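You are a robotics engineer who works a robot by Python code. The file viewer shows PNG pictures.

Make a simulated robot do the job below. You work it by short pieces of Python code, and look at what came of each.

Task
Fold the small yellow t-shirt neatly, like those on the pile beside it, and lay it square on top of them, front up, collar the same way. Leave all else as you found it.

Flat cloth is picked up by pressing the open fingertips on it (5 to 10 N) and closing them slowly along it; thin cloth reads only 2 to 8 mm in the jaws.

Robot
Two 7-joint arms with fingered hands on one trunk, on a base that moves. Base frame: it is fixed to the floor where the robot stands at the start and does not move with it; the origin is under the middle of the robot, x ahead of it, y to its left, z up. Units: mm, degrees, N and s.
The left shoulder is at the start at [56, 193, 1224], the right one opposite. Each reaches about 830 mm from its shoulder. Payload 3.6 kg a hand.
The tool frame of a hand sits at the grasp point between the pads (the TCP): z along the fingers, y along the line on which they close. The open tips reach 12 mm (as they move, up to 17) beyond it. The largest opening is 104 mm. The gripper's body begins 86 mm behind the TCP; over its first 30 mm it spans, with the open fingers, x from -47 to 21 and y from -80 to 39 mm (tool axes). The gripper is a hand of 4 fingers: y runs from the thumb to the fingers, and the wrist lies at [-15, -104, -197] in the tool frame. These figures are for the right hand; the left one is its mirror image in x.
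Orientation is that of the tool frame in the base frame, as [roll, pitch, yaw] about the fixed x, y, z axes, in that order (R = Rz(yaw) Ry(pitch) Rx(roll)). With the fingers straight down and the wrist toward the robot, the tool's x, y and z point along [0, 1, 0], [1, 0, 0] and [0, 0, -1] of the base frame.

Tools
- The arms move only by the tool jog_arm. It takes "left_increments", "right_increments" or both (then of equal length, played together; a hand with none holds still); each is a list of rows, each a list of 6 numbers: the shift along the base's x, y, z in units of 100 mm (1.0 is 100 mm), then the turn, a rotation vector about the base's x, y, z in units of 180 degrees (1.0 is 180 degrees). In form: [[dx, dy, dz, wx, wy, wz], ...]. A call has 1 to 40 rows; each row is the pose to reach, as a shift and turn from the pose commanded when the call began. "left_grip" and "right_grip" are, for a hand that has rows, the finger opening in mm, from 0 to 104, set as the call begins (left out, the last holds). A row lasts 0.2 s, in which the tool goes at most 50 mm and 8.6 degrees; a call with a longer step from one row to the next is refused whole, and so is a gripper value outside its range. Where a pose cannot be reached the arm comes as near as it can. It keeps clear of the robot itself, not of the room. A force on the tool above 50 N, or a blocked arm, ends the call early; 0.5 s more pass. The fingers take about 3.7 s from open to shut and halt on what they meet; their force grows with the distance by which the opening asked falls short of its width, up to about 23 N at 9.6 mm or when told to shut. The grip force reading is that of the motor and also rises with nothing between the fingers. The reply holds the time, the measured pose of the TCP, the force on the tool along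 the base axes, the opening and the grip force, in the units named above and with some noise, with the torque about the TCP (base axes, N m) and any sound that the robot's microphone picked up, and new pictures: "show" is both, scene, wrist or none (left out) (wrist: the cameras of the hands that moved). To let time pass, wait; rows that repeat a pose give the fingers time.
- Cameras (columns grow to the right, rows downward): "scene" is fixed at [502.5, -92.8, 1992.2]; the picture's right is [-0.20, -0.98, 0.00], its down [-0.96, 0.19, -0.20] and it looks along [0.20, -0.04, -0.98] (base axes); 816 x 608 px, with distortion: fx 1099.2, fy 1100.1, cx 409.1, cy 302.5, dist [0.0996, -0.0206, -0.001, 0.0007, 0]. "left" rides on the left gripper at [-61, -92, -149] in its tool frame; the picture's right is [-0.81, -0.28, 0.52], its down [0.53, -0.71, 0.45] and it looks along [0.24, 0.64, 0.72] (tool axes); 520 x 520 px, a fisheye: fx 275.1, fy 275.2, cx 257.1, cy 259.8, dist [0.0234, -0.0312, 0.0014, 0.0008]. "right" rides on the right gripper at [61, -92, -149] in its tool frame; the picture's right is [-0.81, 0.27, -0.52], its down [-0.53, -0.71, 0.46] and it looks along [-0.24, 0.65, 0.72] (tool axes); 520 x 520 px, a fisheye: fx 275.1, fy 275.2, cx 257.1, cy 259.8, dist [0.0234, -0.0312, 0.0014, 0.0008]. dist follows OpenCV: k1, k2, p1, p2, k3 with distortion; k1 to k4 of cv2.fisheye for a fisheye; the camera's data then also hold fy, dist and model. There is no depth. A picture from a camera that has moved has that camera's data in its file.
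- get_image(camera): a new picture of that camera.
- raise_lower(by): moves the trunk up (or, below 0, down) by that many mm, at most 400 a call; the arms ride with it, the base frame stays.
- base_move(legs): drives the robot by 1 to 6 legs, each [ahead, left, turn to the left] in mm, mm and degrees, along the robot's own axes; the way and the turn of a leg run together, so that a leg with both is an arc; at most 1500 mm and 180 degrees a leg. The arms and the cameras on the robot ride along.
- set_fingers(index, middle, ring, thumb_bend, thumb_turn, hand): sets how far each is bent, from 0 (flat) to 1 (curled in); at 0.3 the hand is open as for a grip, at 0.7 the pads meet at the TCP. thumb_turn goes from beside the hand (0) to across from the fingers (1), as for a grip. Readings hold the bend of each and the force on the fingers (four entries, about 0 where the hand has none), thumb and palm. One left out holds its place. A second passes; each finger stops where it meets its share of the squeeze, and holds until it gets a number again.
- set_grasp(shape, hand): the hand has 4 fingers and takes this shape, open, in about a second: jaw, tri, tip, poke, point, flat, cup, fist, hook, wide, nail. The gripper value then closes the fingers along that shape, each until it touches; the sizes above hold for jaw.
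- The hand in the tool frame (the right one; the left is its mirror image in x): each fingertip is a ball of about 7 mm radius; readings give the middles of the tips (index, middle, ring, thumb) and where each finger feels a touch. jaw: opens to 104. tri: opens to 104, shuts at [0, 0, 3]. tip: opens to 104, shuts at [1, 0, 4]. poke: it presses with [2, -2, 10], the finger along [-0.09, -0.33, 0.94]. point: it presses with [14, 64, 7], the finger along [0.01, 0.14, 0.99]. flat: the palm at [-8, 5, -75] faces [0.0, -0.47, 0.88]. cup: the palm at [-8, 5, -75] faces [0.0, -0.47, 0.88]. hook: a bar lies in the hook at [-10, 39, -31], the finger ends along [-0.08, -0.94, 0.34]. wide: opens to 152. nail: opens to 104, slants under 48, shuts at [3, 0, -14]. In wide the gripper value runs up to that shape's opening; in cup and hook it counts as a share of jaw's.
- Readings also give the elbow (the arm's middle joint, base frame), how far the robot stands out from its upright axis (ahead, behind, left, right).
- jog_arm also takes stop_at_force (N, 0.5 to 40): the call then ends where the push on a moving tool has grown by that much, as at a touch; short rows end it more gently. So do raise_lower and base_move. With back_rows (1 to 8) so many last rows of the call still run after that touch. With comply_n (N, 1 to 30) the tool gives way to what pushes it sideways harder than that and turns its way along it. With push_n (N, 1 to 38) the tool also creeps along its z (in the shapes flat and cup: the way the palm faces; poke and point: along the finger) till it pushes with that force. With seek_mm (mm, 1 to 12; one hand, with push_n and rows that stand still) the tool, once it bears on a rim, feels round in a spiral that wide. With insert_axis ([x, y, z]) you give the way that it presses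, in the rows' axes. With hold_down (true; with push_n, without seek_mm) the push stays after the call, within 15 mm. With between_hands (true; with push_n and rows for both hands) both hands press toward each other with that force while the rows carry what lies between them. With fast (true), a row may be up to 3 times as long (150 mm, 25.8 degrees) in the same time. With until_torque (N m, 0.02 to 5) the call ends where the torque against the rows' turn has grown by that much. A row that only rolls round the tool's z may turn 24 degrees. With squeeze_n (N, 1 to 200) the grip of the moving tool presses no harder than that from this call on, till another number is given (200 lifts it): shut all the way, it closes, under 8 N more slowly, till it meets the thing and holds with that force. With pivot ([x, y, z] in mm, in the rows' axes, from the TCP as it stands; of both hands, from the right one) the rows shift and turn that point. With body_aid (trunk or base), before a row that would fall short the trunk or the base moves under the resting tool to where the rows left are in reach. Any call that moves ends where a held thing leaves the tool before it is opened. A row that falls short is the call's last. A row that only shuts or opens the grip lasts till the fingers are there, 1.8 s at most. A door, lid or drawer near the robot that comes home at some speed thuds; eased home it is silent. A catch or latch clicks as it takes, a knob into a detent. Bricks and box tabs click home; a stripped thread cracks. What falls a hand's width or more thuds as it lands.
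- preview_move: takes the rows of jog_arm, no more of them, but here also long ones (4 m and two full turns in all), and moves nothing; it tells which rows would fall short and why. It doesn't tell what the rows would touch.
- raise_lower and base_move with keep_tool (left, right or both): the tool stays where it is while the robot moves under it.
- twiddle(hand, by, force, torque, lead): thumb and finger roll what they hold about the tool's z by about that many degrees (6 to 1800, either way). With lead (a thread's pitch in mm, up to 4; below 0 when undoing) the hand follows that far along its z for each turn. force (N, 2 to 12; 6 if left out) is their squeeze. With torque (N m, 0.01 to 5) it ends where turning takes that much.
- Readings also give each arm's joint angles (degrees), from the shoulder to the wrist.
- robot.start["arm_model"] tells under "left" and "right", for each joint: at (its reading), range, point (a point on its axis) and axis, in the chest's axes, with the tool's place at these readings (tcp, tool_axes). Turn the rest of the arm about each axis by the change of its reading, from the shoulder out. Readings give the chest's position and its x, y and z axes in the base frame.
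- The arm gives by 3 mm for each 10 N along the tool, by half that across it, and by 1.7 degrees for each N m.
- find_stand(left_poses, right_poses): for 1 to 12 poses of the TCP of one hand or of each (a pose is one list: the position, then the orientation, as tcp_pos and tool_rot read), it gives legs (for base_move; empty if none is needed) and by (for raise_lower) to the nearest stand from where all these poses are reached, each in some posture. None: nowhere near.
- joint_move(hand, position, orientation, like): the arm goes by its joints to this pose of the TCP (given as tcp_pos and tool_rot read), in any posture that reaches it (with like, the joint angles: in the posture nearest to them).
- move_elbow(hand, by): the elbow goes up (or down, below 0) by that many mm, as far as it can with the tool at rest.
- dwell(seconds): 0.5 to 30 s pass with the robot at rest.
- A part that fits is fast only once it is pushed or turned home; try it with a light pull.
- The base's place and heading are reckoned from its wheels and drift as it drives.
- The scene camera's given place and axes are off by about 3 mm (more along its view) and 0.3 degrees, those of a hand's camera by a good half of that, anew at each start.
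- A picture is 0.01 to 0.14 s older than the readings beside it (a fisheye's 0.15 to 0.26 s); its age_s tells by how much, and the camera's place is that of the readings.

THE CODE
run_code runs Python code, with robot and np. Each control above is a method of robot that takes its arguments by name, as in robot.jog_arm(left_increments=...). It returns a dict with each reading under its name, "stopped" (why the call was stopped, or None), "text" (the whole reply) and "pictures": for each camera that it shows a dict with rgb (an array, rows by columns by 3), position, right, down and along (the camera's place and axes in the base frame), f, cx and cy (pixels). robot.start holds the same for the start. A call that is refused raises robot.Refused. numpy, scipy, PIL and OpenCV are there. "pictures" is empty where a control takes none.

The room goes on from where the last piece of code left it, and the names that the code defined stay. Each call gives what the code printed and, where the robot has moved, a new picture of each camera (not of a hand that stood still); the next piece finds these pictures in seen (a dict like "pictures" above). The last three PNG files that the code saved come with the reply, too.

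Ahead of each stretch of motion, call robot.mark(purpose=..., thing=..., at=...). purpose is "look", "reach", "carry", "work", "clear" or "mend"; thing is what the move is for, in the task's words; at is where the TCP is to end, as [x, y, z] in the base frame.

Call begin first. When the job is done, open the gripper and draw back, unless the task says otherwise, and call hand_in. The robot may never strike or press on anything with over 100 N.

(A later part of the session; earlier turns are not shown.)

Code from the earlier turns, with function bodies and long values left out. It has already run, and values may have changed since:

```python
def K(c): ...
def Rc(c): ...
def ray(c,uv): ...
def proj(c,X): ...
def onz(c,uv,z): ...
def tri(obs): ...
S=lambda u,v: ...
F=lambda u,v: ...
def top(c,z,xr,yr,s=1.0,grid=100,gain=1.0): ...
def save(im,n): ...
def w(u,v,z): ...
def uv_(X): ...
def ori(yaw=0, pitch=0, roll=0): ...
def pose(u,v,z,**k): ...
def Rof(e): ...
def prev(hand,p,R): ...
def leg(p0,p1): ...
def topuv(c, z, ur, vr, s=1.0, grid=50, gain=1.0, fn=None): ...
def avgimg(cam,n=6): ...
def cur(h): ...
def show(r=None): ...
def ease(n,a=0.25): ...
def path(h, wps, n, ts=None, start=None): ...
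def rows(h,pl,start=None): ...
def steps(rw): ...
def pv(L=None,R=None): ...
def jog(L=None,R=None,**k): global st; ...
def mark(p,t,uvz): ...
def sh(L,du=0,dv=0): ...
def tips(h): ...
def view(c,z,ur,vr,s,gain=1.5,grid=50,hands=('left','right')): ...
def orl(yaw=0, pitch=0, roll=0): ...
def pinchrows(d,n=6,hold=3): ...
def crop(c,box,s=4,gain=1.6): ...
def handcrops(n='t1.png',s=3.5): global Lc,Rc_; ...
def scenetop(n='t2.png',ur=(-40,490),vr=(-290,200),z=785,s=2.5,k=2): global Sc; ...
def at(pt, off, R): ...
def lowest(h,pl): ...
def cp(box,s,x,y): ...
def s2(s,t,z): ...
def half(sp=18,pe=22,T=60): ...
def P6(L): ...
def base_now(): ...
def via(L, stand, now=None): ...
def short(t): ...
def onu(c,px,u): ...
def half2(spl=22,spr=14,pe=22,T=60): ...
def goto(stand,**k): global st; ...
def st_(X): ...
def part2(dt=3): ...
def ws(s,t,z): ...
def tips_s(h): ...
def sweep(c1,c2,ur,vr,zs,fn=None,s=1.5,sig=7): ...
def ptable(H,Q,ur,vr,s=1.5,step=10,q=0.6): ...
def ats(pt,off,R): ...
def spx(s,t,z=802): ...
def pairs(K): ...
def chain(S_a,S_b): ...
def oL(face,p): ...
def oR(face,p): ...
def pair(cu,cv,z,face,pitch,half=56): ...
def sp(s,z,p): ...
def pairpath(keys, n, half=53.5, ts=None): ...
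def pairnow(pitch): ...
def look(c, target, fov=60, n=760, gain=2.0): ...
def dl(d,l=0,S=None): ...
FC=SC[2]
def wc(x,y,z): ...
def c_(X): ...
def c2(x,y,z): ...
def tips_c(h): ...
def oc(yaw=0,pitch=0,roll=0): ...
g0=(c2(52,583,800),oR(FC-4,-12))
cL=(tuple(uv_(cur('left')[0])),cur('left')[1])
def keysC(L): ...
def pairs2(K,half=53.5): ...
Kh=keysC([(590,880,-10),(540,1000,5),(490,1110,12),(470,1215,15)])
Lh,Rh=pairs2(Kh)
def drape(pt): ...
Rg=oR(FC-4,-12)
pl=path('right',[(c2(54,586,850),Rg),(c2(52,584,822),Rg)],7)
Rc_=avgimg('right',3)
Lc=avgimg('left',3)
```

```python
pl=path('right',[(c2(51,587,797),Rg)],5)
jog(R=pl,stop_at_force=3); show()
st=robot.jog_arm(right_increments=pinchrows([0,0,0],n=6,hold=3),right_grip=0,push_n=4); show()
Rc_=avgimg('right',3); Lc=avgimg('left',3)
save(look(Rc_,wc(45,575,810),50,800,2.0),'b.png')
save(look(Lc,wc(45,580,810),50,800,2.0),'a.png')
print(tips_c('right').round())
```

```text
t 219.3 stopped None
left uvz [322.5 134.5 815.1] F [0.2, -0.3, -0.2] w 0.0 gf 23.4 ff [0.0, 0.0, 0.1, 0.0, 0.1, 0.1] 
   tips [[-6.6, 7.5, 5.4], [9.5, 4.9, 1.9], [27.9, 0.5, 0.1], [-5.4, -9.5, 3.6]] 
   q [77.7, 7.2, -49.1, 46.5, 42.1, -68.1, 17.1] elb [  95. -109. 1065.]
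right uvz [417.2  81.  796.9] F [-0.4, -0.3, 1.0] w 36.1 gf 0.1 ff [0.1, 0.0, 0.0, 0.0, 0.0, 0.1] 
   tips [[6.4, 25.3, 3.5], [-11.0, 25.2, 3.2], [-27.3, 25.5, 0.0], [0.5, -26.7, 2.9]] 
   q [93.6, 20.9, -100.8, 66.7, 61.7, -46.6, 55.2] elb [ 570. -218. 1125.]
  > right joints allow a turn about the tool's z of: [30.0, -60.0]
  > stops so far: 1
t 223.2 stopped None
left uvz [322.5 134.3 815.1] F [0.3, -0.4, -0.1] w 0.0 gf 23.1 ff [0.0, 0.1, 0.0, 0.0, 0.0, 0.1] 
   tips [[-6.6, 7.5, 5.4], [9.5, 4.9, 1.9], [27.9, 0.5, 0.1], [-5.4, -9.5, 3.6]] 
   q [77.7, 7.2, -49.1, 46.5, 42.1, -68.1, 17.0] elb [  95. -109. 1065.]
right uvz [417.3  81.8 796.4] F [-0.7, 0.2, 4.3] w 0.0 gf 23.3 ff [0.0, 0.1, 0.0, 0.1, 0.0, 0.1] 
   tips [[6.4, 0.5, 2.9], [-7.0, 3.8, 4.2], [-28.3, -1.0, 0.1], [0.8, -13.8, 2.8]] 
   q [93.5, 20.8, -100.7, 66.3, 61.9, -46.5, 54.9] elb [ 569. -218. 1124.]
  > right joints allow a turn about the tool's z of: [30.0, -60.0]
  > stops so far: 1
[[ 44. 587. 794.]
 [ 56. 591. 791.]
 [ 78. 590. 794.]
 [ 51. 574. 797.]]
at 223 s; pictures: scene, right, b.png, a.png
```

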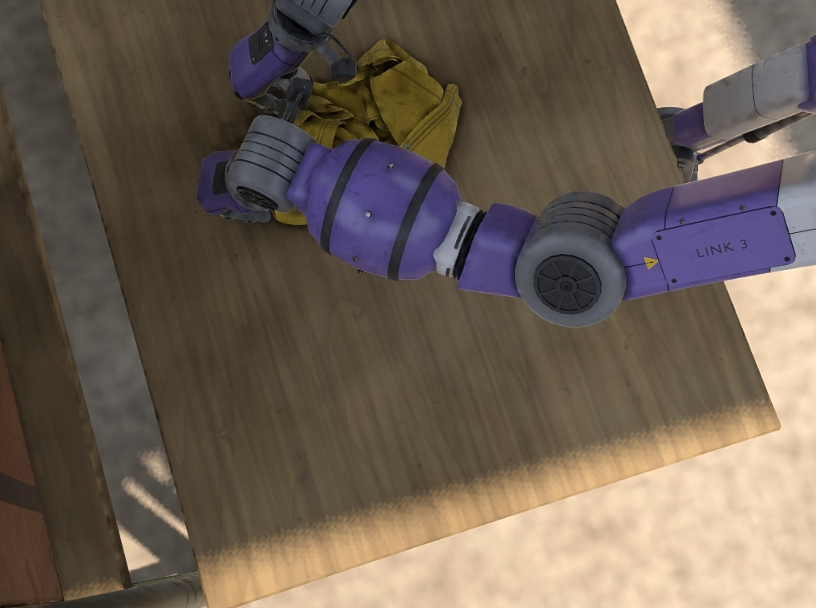

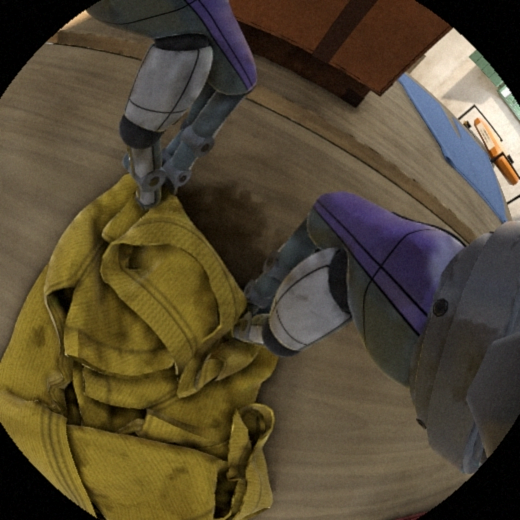

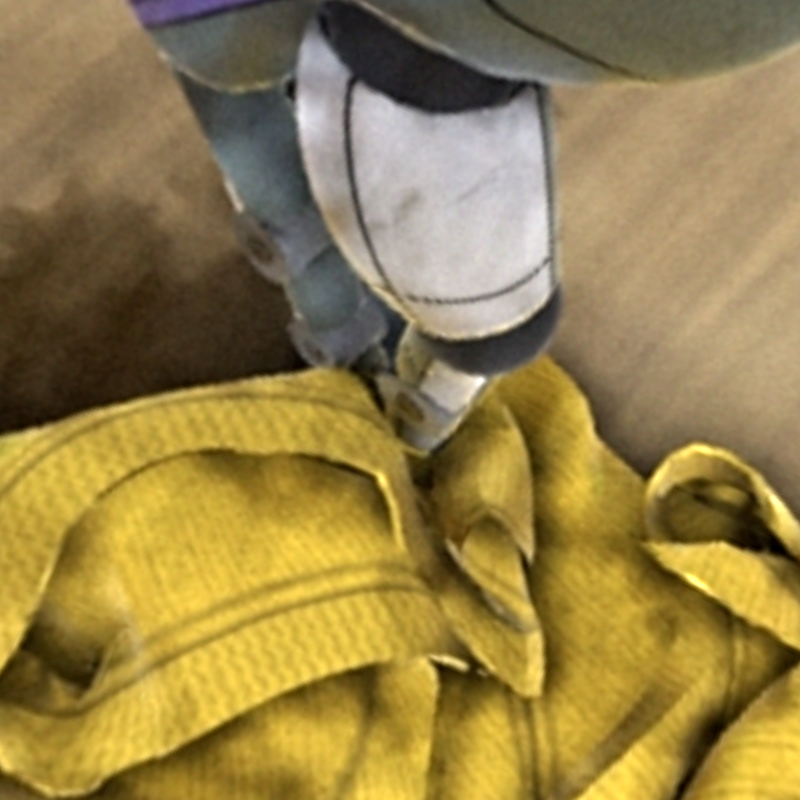

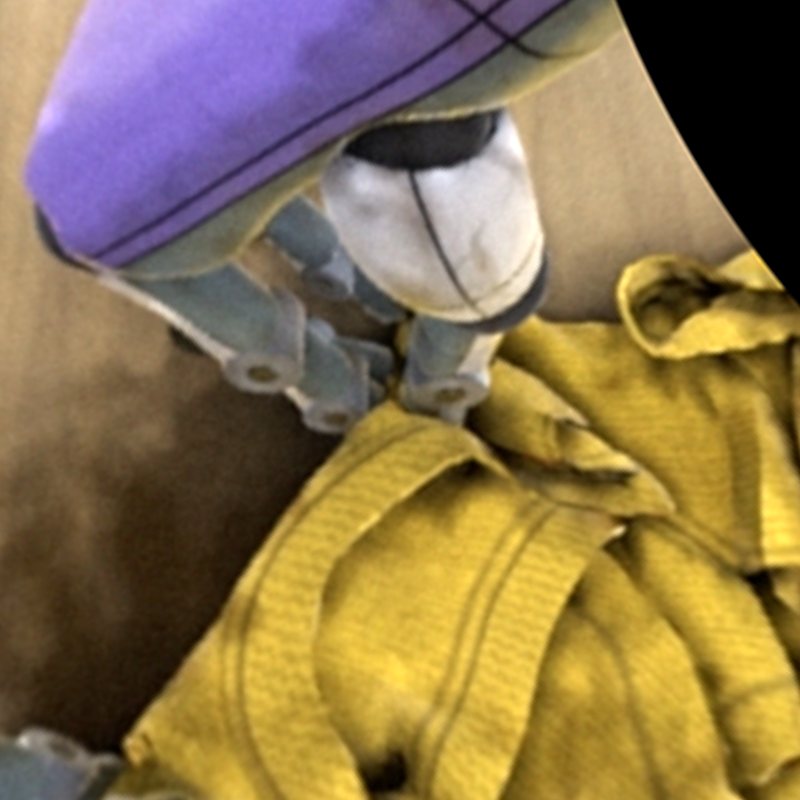

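```python
mark('mend','yellow t-shirt (lift by the shoulders to hang it straight)',c2(0,470,1215))
Lk,Rk=pairs2(keysC([(570,905,-8)]))
pL=path('left',Lk,7); pR=path('right',Rk,7)
jog(L=pL,R=pR); show()
Rc_=avgimg('right',2); Lc=avgimg('left',2)
save(look(Rc_,wc(10,550,870),70,800,2.0),'b.png')
save(look(Lc,wc(-10,550,870),70,800,2.0),'a.png')
```

```text
t 225.3 stopped None
left uvz [312.5  90.7 904.8] F [0.0, 0.1, -0.4] w 0.0 gf 23.0 ff [0.0, 0.0, 0.0, 0.0, 0.0, 0.1] 
   tips [[-6.6, 7.5, 5.4], [9.5, 4.9, 1.9], [27.9, 0.5, 0.1], [-5.4, -9.5, 3.6]] 
   q [71.8, 21.6, -48.7, 87.8, 38.3, -80.1, 34.6] elb [  13. -117. 1045.]
right uvz [415.7  62.6 903.6] F [-0.4, -0.5, -0.2] w 0.0 gf 23.0 ff [0.0, 0.1, 0.0, 0.0, 0.1, 0.0] 
   tips [[6.4, 0.5, 2.9], [-7.1, 2.3, 5.3], [-28.3, -1.0, 0.1], [1.4, -13.1, 3.3]] 
   q [104.1, 31.2, -98.5, 88.7, 61.2, -55.2, 59.4] elb [ 619. -236. 1180.]
  > left joints allow a turn about the tool's z of: [90.0, -60.0]
  > right joints allow a turn about the tool's z of: [90.0, -90.0]
  > stops so far: 1
at 225 s; pictures: scene, right, left, b.png, a.png
```

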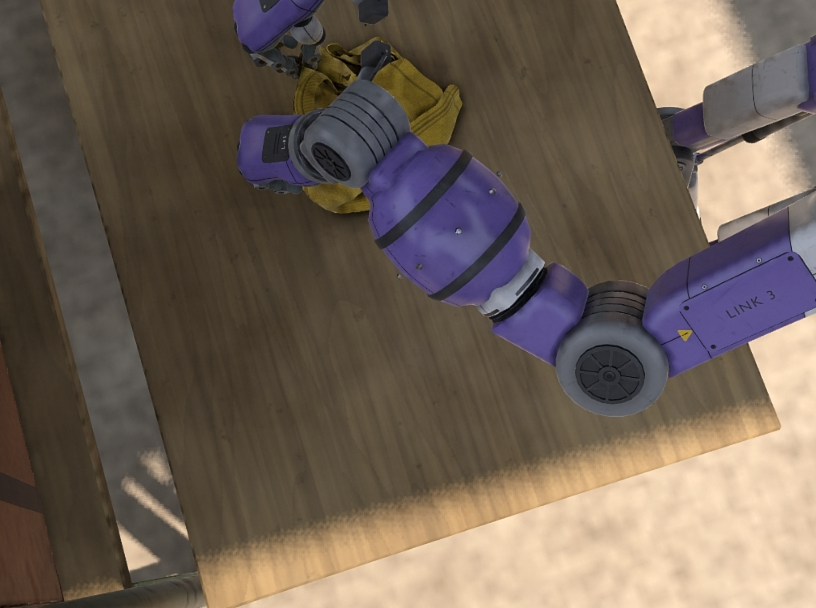

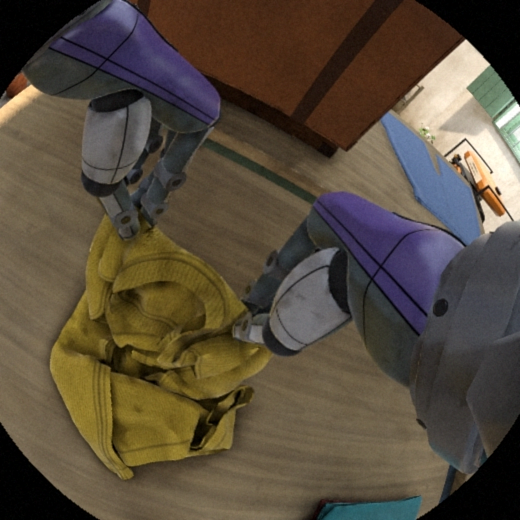

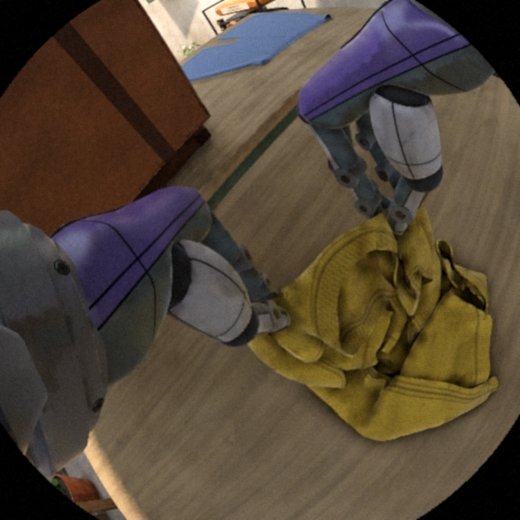

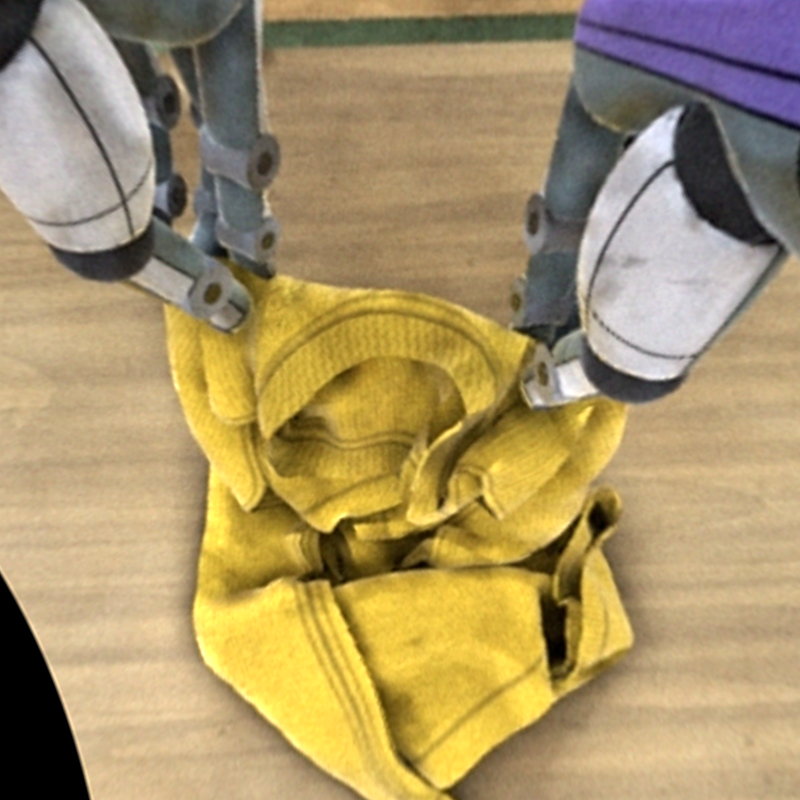

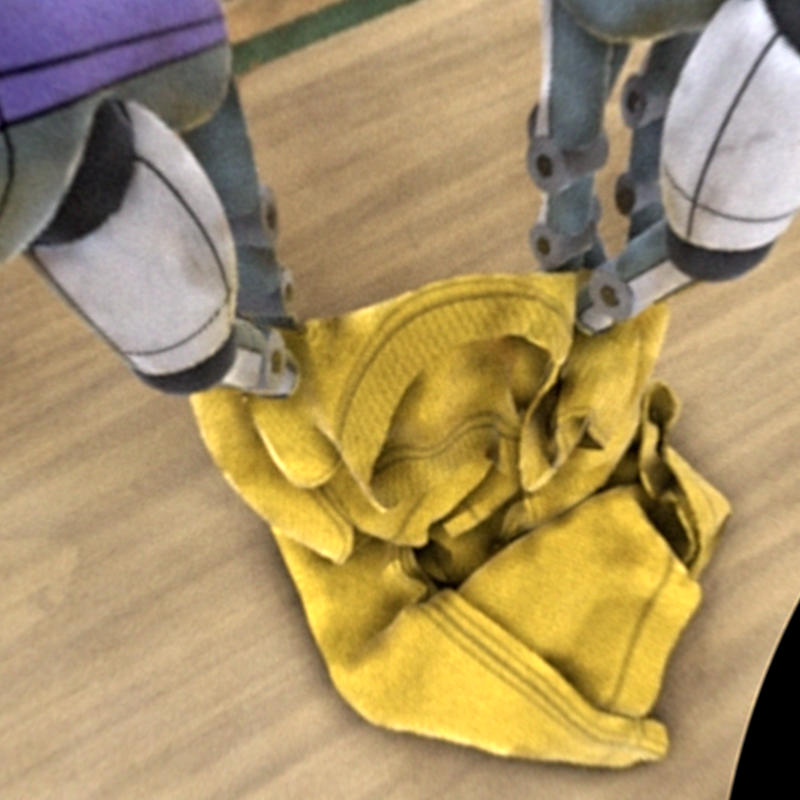

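```python
K=[pairnow(-8)]+keysC([(520,1010,2),(480,1110,8),(470,1205,12)])
pL,pR=pairpath(K,12)
print(steps(rows('left',pL)))
jog(L=pL,R=pR); show()
Rc_=avgimg('right',2); Lc=avgimg('left',2); Sc=avgimg('scene',2)
save(look(Rc_,wc(0,470,1050),60,800,2.0),'b.png')
save(look(Lc,wc(0,470,1050),60,800,2.0),'a.png')
```

```text
(np.float64(32.9), np.float64(2.8))
t 232.5 stopped None
left uvz [ 288.    -5.5 1205.7] F [0.4, -0.2, -0.8] w 0.0 gf 22.4 ff [0.2, 0.0, 0.0, 0.1, 0.0, 0.0] 
   tips [[-6.6, 7.5, 5.4], [10.3, 5.0, 2.5], [27.9, 0.5, 0.1], [-5.4, -9.5, 3.6]] 
   q [103.1, 33.6, -47.3, 124.6, 58.3, -101.9, 61.1] elb [ -38.  -70. 1203.]
right uvz [ 390.4  -33.4 1204.8] F [-0.4, -1.0, -0.5] w 0.0 gf 23.1 ff [0.0, 0.1, 0.0, 0.0, 0.1, 0.1] 
   tips [[6.7, 1.7, 3.9], [-7.1, 2.3, 5.3], [-28.3, -1.0, 0.1], [1.4, -13.1, 3.3]] 
   q [132.4, 45.6, -81.8, 125.6, 69.8, -78.6, 74.3] elb [ 668. -307. 1313.]
  > left joints allow a turn about the tool's z of: [210.0, -150.0]
  > right joints allow a turn about the tool's z of: [150.0, -220.0]
  > stops so far: 1
at 233 s; pictures: scene, right, left, b.png, a.png
```

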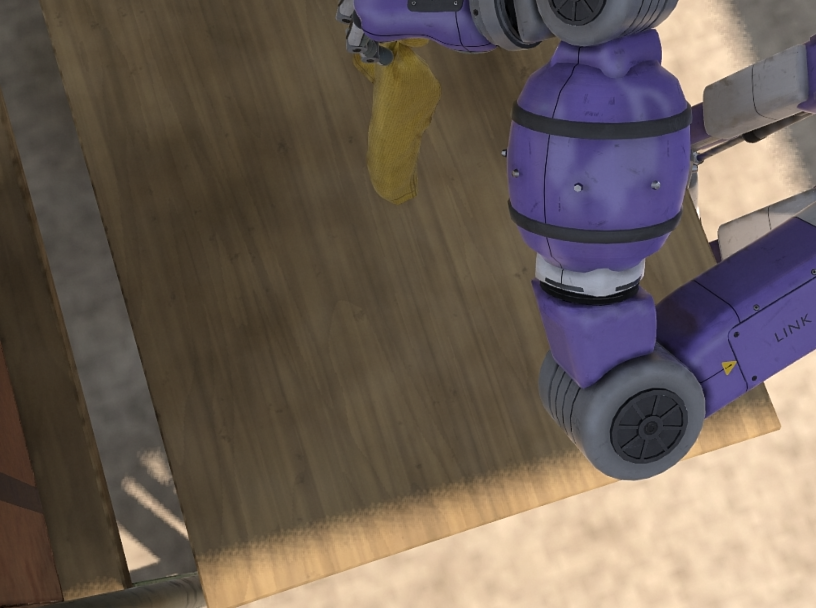

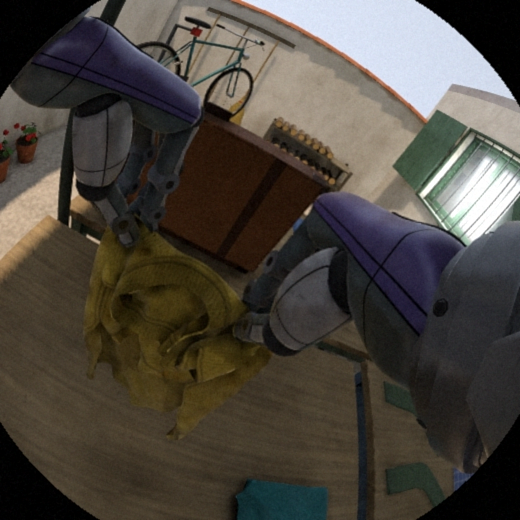

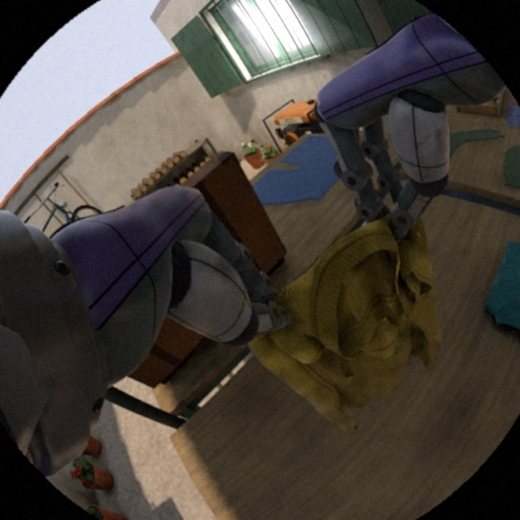

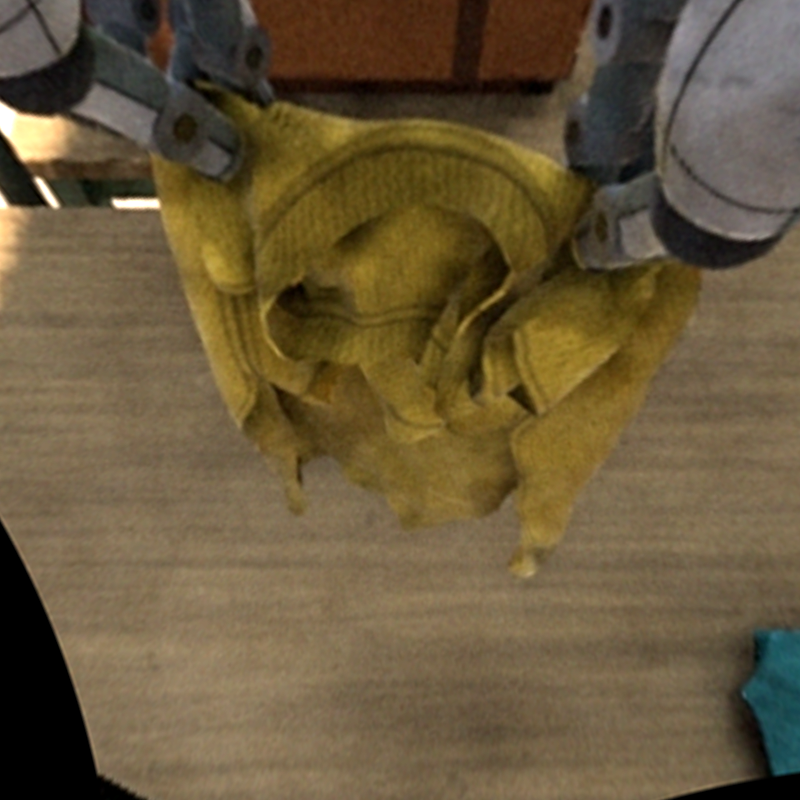

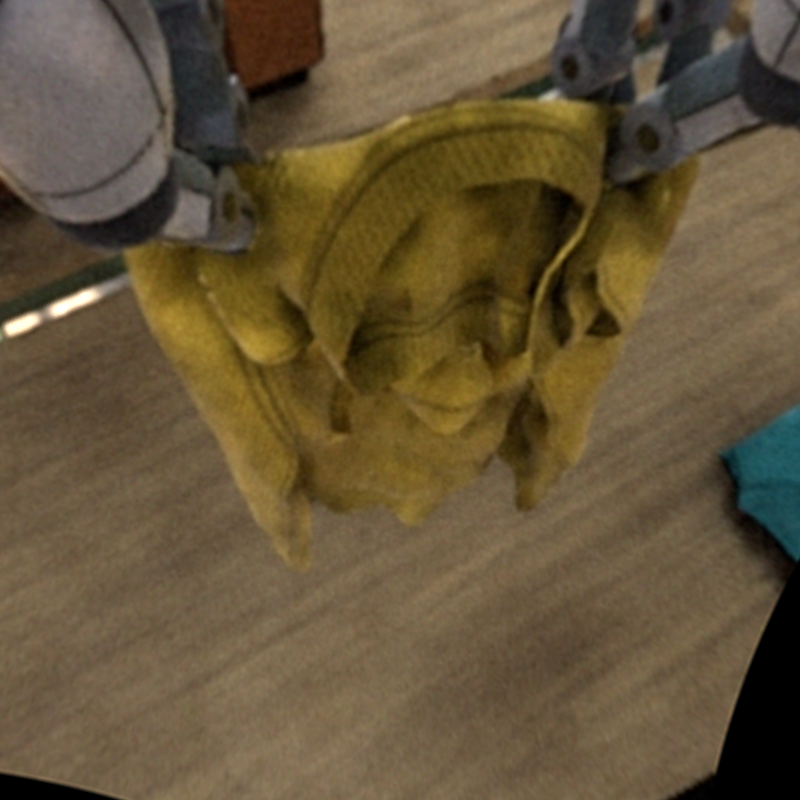

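```python
R2=robot.get_image(camera='right')['pictures']['right']; L2=robot.get_image(camera='left')['pictures']['left']
b=(190,270,300,380)
row1=np.hstack([crop(Rc_,b,4,2.4),crop(R2,b,4,2.4)])
b=(345,170,455,280)
row2=np.hstack([crop(Lc,b,4,2.4),crop(L2,b,4,2.4)])
save(np.vstack([row1,row2]),'a.png')
b=(80,190,190,300)
row1=np.hstack([crop(Rc_,b,4,2.4),crop(R2,b,4,2.4)])
b=(230,260,340,370)
row2=np.hstack([crop(Lc,b,4,2.4),crop(L2,b,4,2.4)])
save(np.vstack([row1,row2]),'b.png')
save(look(R2,wc(0,470,900),40,800,2.6),'c.png')
```

```text
at 234 s; pictures: a.png, b.png, c.png
```

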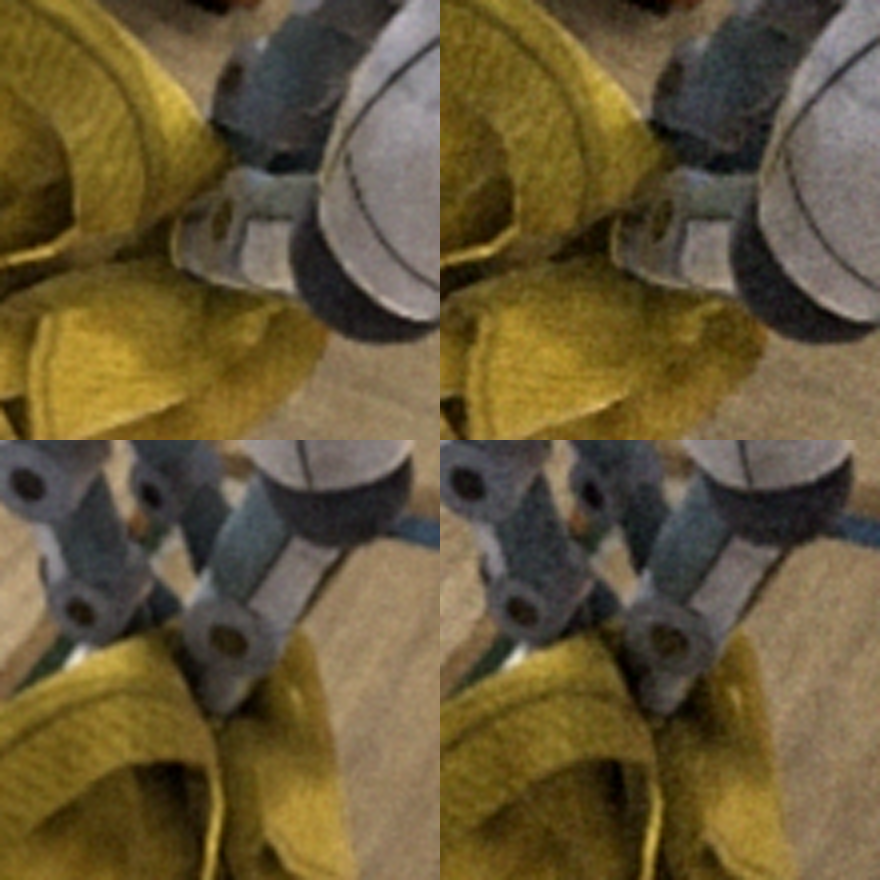

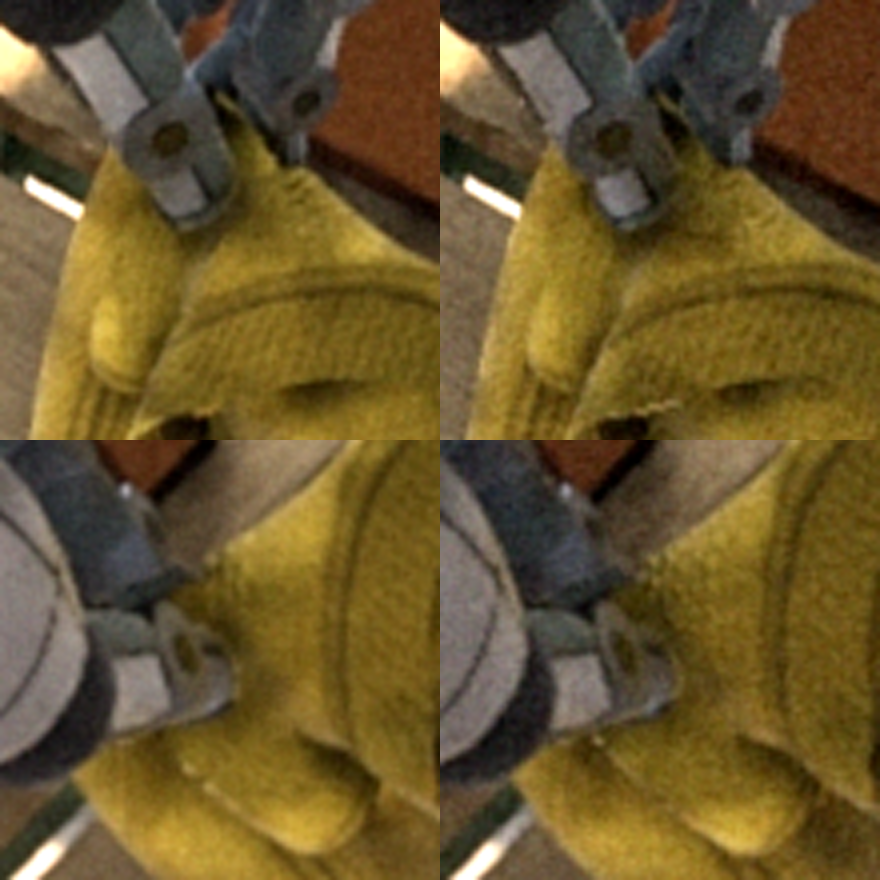

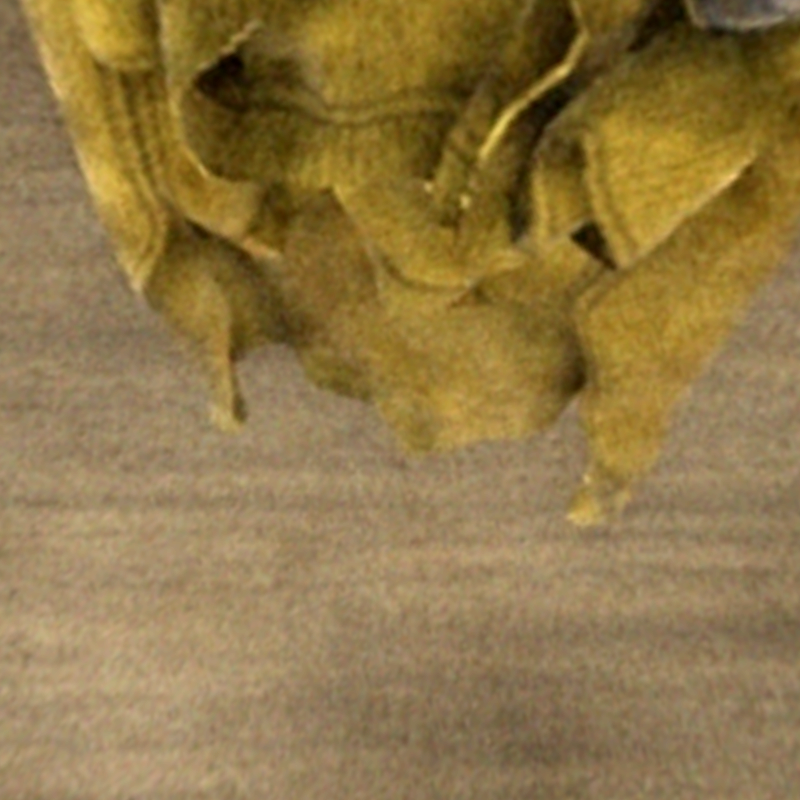

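```python
K=[pairnow(12)]+keysC([(425,1175,10),(425,1150,9),(470,1105,7),(550,1028,3),(635,950,-3)])
Lk,Rk=pairs2(K[1:]); print(short(pv(Lk,Rk)))
pL,pR=pairpath(K,22)
print(steps(rows('left',pL)))
```

```text
every row is in reach
(np.float64(22.7), np.float64(1.0))
at 234 s; pictures: scene
```

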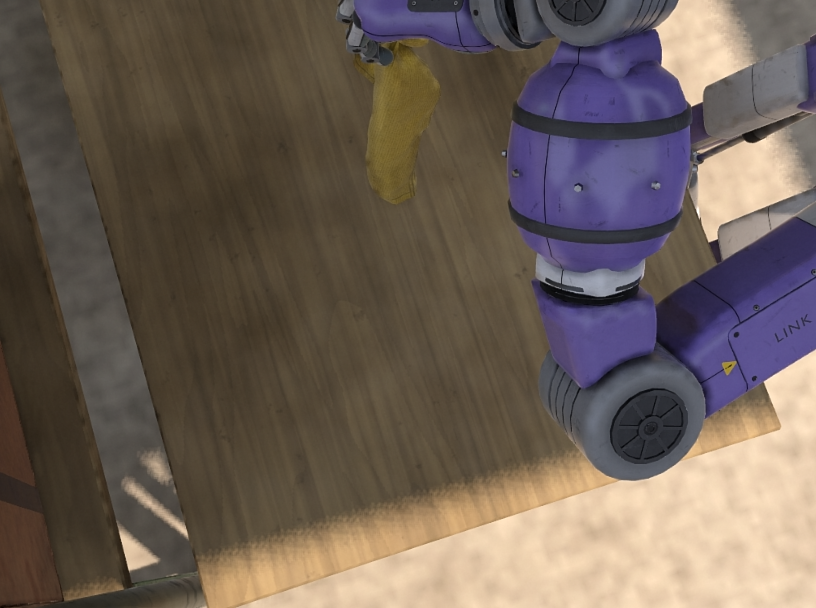

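```python
Sc=avgimg('scene',4); R2=avgimg('right',5); L2=avgimg('left',5)
save(np.hstack([crop(R2,(60,330,220,450),4,2.6),crop(Sc,(340,110,460,230),4,1.8)]),'a.png')
save(crop(L2,(300,310,460,450),4,2.6),'b.png')
for z in (800,820,840,860): print(z,c_(onz(Sc,np.array([[398,204.],[413,198],[376,190]]),z)).round())
```

```text
Traceback (most recent call last):
  File "code96", line 4, in <module>
    for z in (800,820,840,860): print(z,c_(onz(Sc,np.array([[398,204.],[413,198],[376,190]]),z)).round())
                                           ~~~^^^^^^^^^^^^^^^^^^^^^^^^^^^^^^^^^^^^^^^^^^^^^^^^^
  File "code2", line 32, in onz
    d=ray(c,uv); t=(z-c['position'][2])/d[:,2]
  File "code2", line 16, in ray
    n=cv2.undistortPoints(uv.reshape(-1,1,2),K(c),np.array(c['dist'])).reshape(-1,2)
                                             ~^^^
TypeError: 'list' object is not callable
at 234 s; pictures: a.png, b.png
```

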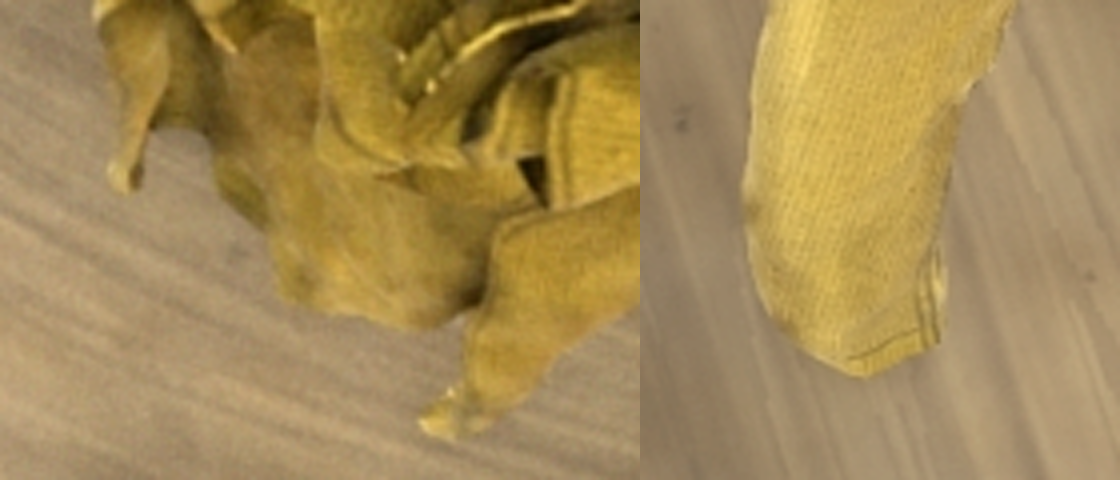

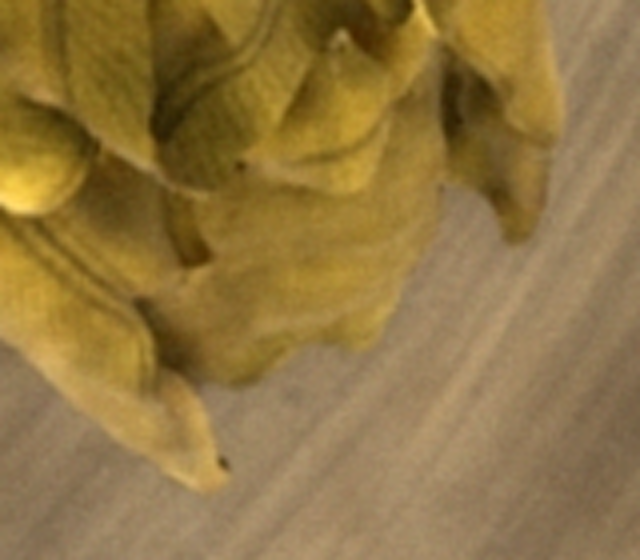

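```python
Kkeys=K
def K(c): return np.array([[c['f'],0,c['cx']],[0,c.get('fy',c['f']),c['cy']],[0,0,1.]])
a=np.array([60+125/4,330+185/4]); b=np.array([300+205/4,310+485/4]); s=np.array([340+300/4,110+343/4])
X,e=tri([(R2,a),(L2,b),(Sc,s)]); print(c_(X).round(),e)
a=np.array([60+445/4,330+432/4]); b=np.array([300+518/4,310+238/4])
X,e=tri([(R2,a),(L2,b)]); print(c_(X).round(),e)
for z in (830,):
    print(c_(onz(R2,np.array([[60+x/4,330+y/4] for x,y in [(125,185),(150,128),(205,130),(215,190),(265,232),(285,300),(420,328),(468,315),(445,432)]]),z)).round())
```

```text
[-81. 455. 838.] [array([-2.7, -0.4]), array([1.7, 0.7]), array([-5.3, -2.1])]
[101. 464. 797.] [array([-0.7, -0. ]), array([ 0.2, -0.6])]
[[-79. 460. 830.]
 [-88. 490. 830.]
 [-68. 507. 830.]
 [-47. 487. 830.]
 [-17. 486. 830.]
 [  8. 466. 830.]
 [ 64. 493. 830.]
 [ 79. 512. 830.]
 [ 98. 457. 830.]]
at 234 s; pictures: none, as the robot has not moved
```

```python
mark('mend','yellow t-shirt (lay the lower half flat)',c2(0,635,950))
Kk=[pairnow(12)]+keysC([(428,1175,10),(425,1150,9),(472,1108,7),(552,1030,3),(638,950,-3)])
pL,pR=pairpath(Kk,22)
jog(L=pL,R=pR); show()
Rc_=avgimg('right',3); Lc=avgimg('left',3); Sc=avgimg('scene',3)
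save(look(Rc_,wc(0,550,800),70,800,2.2),'b.png')
save(topuv(Sc,795,(-180,180),(370,700),s=2.4,grid=20,gain=1.5,fn=wc),'c.png')
save(look(Lc,wc(0,550,800),70,800,2.2),'a.png')
```

```text
t 238.6 stopped None
left uvz [330.1 157.4 949.9] F [0.2, -0.2, -0.5] w 0.0 gf 22.7 ff [0.0, 0.0, 0.1, 0.0, 0.1, 0.0] 
   tips [[-6.6, 7.5, 5.4], [10.3, 5.0, 2.5], [27.9, 0.5, 0.1], [-5.4, -9.5, 3.6]] 
   q [87.9, 22.5, -62.7, 74.3, 49.6, -67.1, 34.9] elb [  22.  -80. 1115.]
right uvz [433.  129.7 950.3] F [-0.6, -0.6, -0.2] w 0.0 gf 22.7 ff [0.0, 0.0, 0.0, 0.0, 0.0, 0.1] 
   tips [[5.9, 1.0, 3.3], [-7.1, 2.3, 5.3], [-28.3, -1.0, 0.1], [1.4, -13.1, 3.3]] 
   q [106.8, 26.4, -95.2, 74.9, 66.6, -52.0, 48.4] elb [ 599. -219. 1195.]
  > left joints allow a turn about the tool's z of: [60.0, -70.0]
  > right joints allow a turn about the tool's z of: [80.0, -60.0]
  > stops so far: 1
at 239 s; pictures: scene, right, left, b.png, c.png, a.png
```

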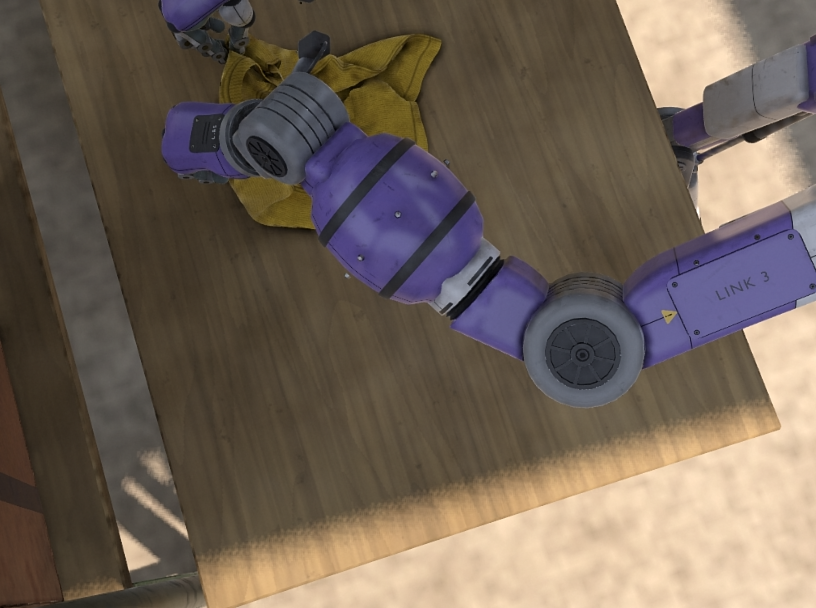

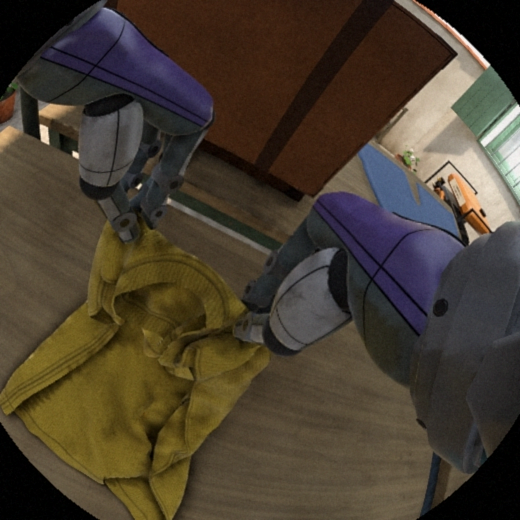

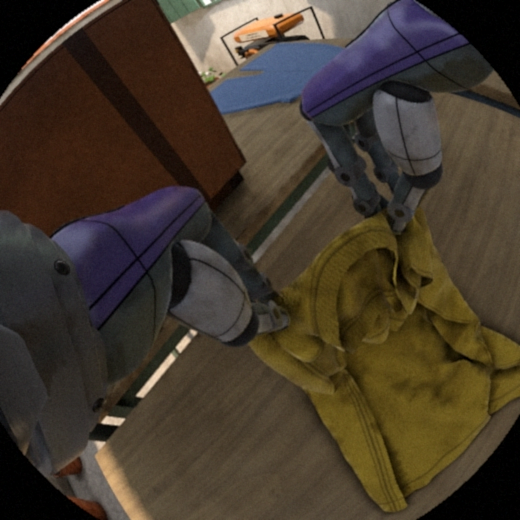

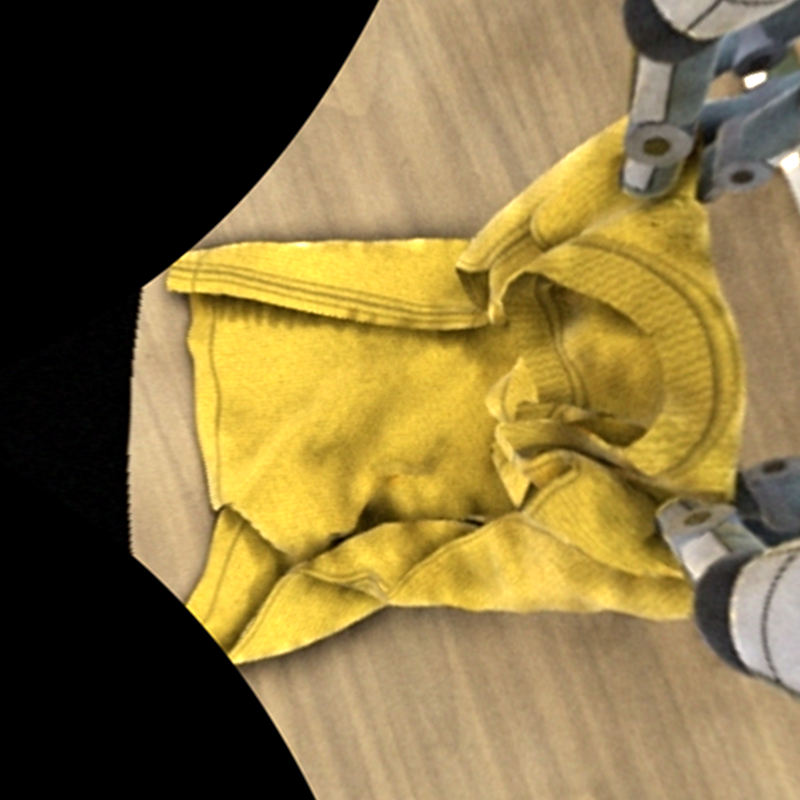

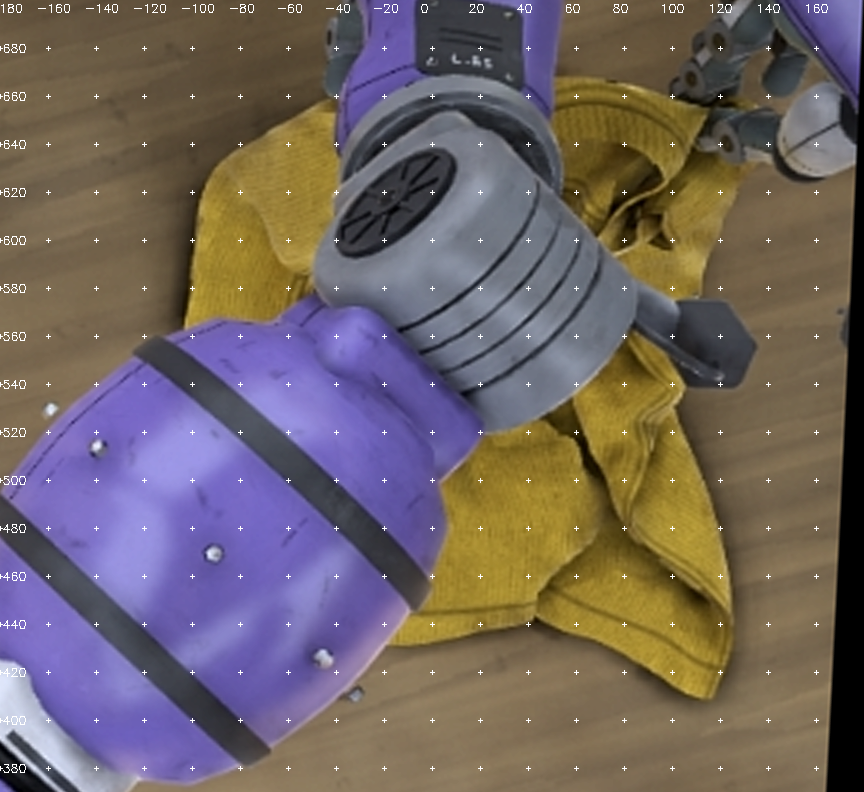

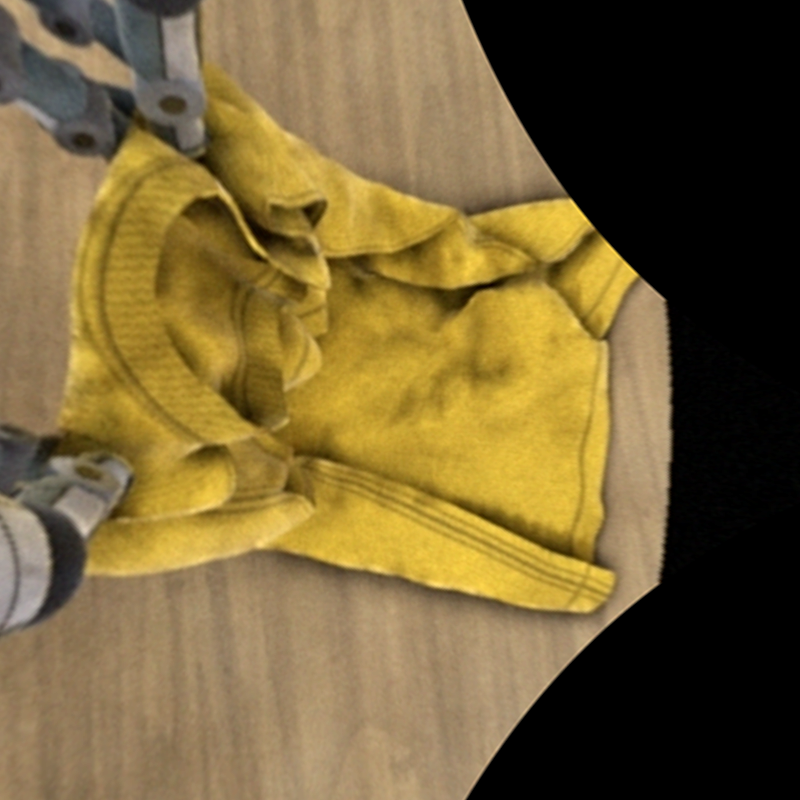

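```python
for y0,p in [(300,10),(300,-5),(300,-20),(330,0),(330,-15),(360,0)]:
    Kk=keysC([(550,1040,0),(440,1150,p/2),(y0+40,1175,p),(y0,1165,p),(y0,1145,p),(y0+120,1030,p/2-3),(y0+260,900,-8),(y0+365,818,-12)])
    Lk,Rk=pairs2(Kk); print(y0,p,short(pv(Lk,Rk)))
```

```text
300 10 left hand would fall short: row 3, 4, 5, 6 (row 3: joint 4 at its end (1 is at the shoulder); short by 31.0 mm and 2.0 degrees; another posture of the arm reaches the last pose) | right hand would fall short: row 3, 4, 5, 6 (row 3: joint 4 at its end (1 is at the shoulder); short by 34.0 mm and 2.0 degrees; another posture of the arm reaches the last pose)
300 -5 left hand would fall short: row 4, 5, 6 (row 4: joint 4 at its end (1 is at the shoulder); short by 5.0 mm and 0.0 degrees; another posture of the arm reaches the last pose) | right hand would fall short: row 4, 5, 6 (row 4: joint 4 at its end (1 is at the shoulder); short by 8.0 mm and 0.0 degrees; another posture of the arm reaches the last pose)
300 -20 every row is in reach
330 0 left hand would fall short: row 5, 8 (row 5: joint 4 at its end (1 is at the shoulder); short by 20.0 mm and 0.0 degrees; the last pose is in reach with the trunk moved by -50.0 mm) | right hand would fall short: row 5, 8 (row 5: joint 4 at its end (1 is at the shoulder); short by 21.0 mm and 0.0 degrees; the last pose is in reach with the trunk moved by -50.0 mm)
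330 -15 left hand would fall short: row 8 (row 8: the arm is stretched; short by 27.0 mm and 1.0 degrees; the last pose is in reach with the trunk moved by -50.0 mm) | right hand would fall short: row 8 (row 8: the arm is stretched; short by 23.0 mm and 1.0 degrees; the last pose is in reach with the trunk moved by -50.0 mm)
360 0 left hand would fall short: row 8 (row 8: the arm is stretched; short by 53.0 mm and 1.0 degrees; the last pose is in reach with the trunk moved by -150.0 mm) | right hand would fall short: row 8 (row 8: the arm is stretched; short by 52.0 mm and 1.0 degrees; the last pose is in reach with the trunk moved by -150.0 mm)
at 239 s; pictures: scene
```

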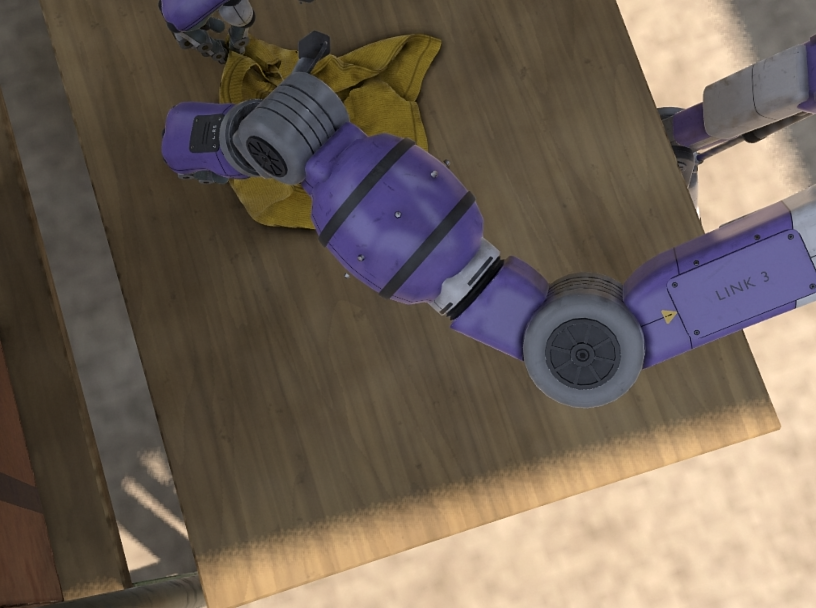

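```python
def keysX(L): return [(*c2(x,y,z),FC,p) for x,y,z,p in L]
Kup=keysX([(0,560,1030,-5),(-3,450,1145,-12),(-8,340,1182,-21),(-10,285,1172,-25)])
Kdn=keysX([(-10,283,1150,-25),(-4,330,1110,-21),(0,410,1040,-15),(0,550,915,-10),(0,630,845,-10),(0,665,818,-12)])
Lk,Rk=pairs2(Kup+Kdn); print(short(pv(Lk,Rk)))
```

```text
every row is in reach
at 239 s; pictures: scene
```

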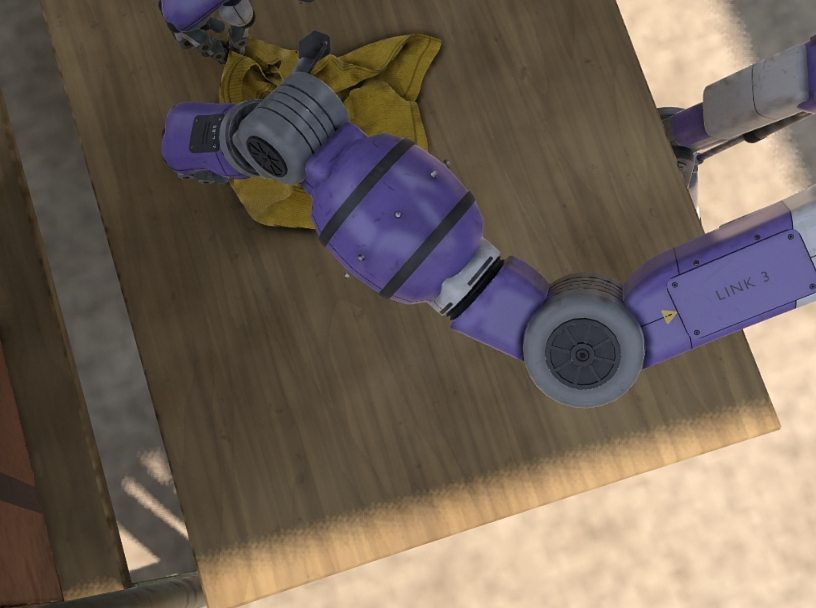

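```python
mark('mend','yellow t-shirt (lay the whole strip flat within reach)',c2(0,665,818))
pL,pR=pairpath([pairnow(-3)]+Kup,20)
print(steps(rows('left',pL)))
jog(L=pL,R=pR); show()
Rc_=avgimg('right',2); Lc=avgimg('left',2)
print(c_(Rc_['position']))
save(look(Rc_,wc(0,290,900),55,800,2.6),'b.png')
```

```text
(np.float64(28.1), np.float64(2.3))
t 243.3 stopped None
left uvz [ 229.2 -182.6 1171.2] F [0.5, -0.1, -0.1] w 0.0 gf 23.8 ff [0.0, 0.1, 0.1, 0.0, 0.0, 0.1] 
   tips [[-5.9, 6.6, 4.9], [10.0, 4.9, 2.3], [27.9, 0.5, 0.1], [-5.4, -9.5, 3.6]] 
   q [126.2, 40.0, -66.2, 132.6, 108.9, -99.5, 87.0] elb [ -69.  -88. 1300.]
right uvz [ 334.  -209.3 1171.8] F [-0.7, -0.3, -0.7] w 0.0 gf 23.3 ff [0.0, 0.1, 0.0, 0.0, 0.0, 0.0] 
   tips [[5.9, 0.1, 2.8], [-7.4, 1.6, 3.2], [-28.3, -1.0, 0.1], [0.3, -12.4, 2.6]] 
   q [137.7, 39.5, -78.5, 131.4, 111.4, -91.0, 87.2] elb [ 644. -292. 1343.]
  > left joints allow a turn about the tool's z of: [190.0, -20.0]
  > right joints allow a turn about the tool's z of: [20.0, -230.0]
  > stops so far: 1
[   2.43496234  260.08844834 1350.2       ]
at 243 s; pictures: scene, right, left, b.png
```

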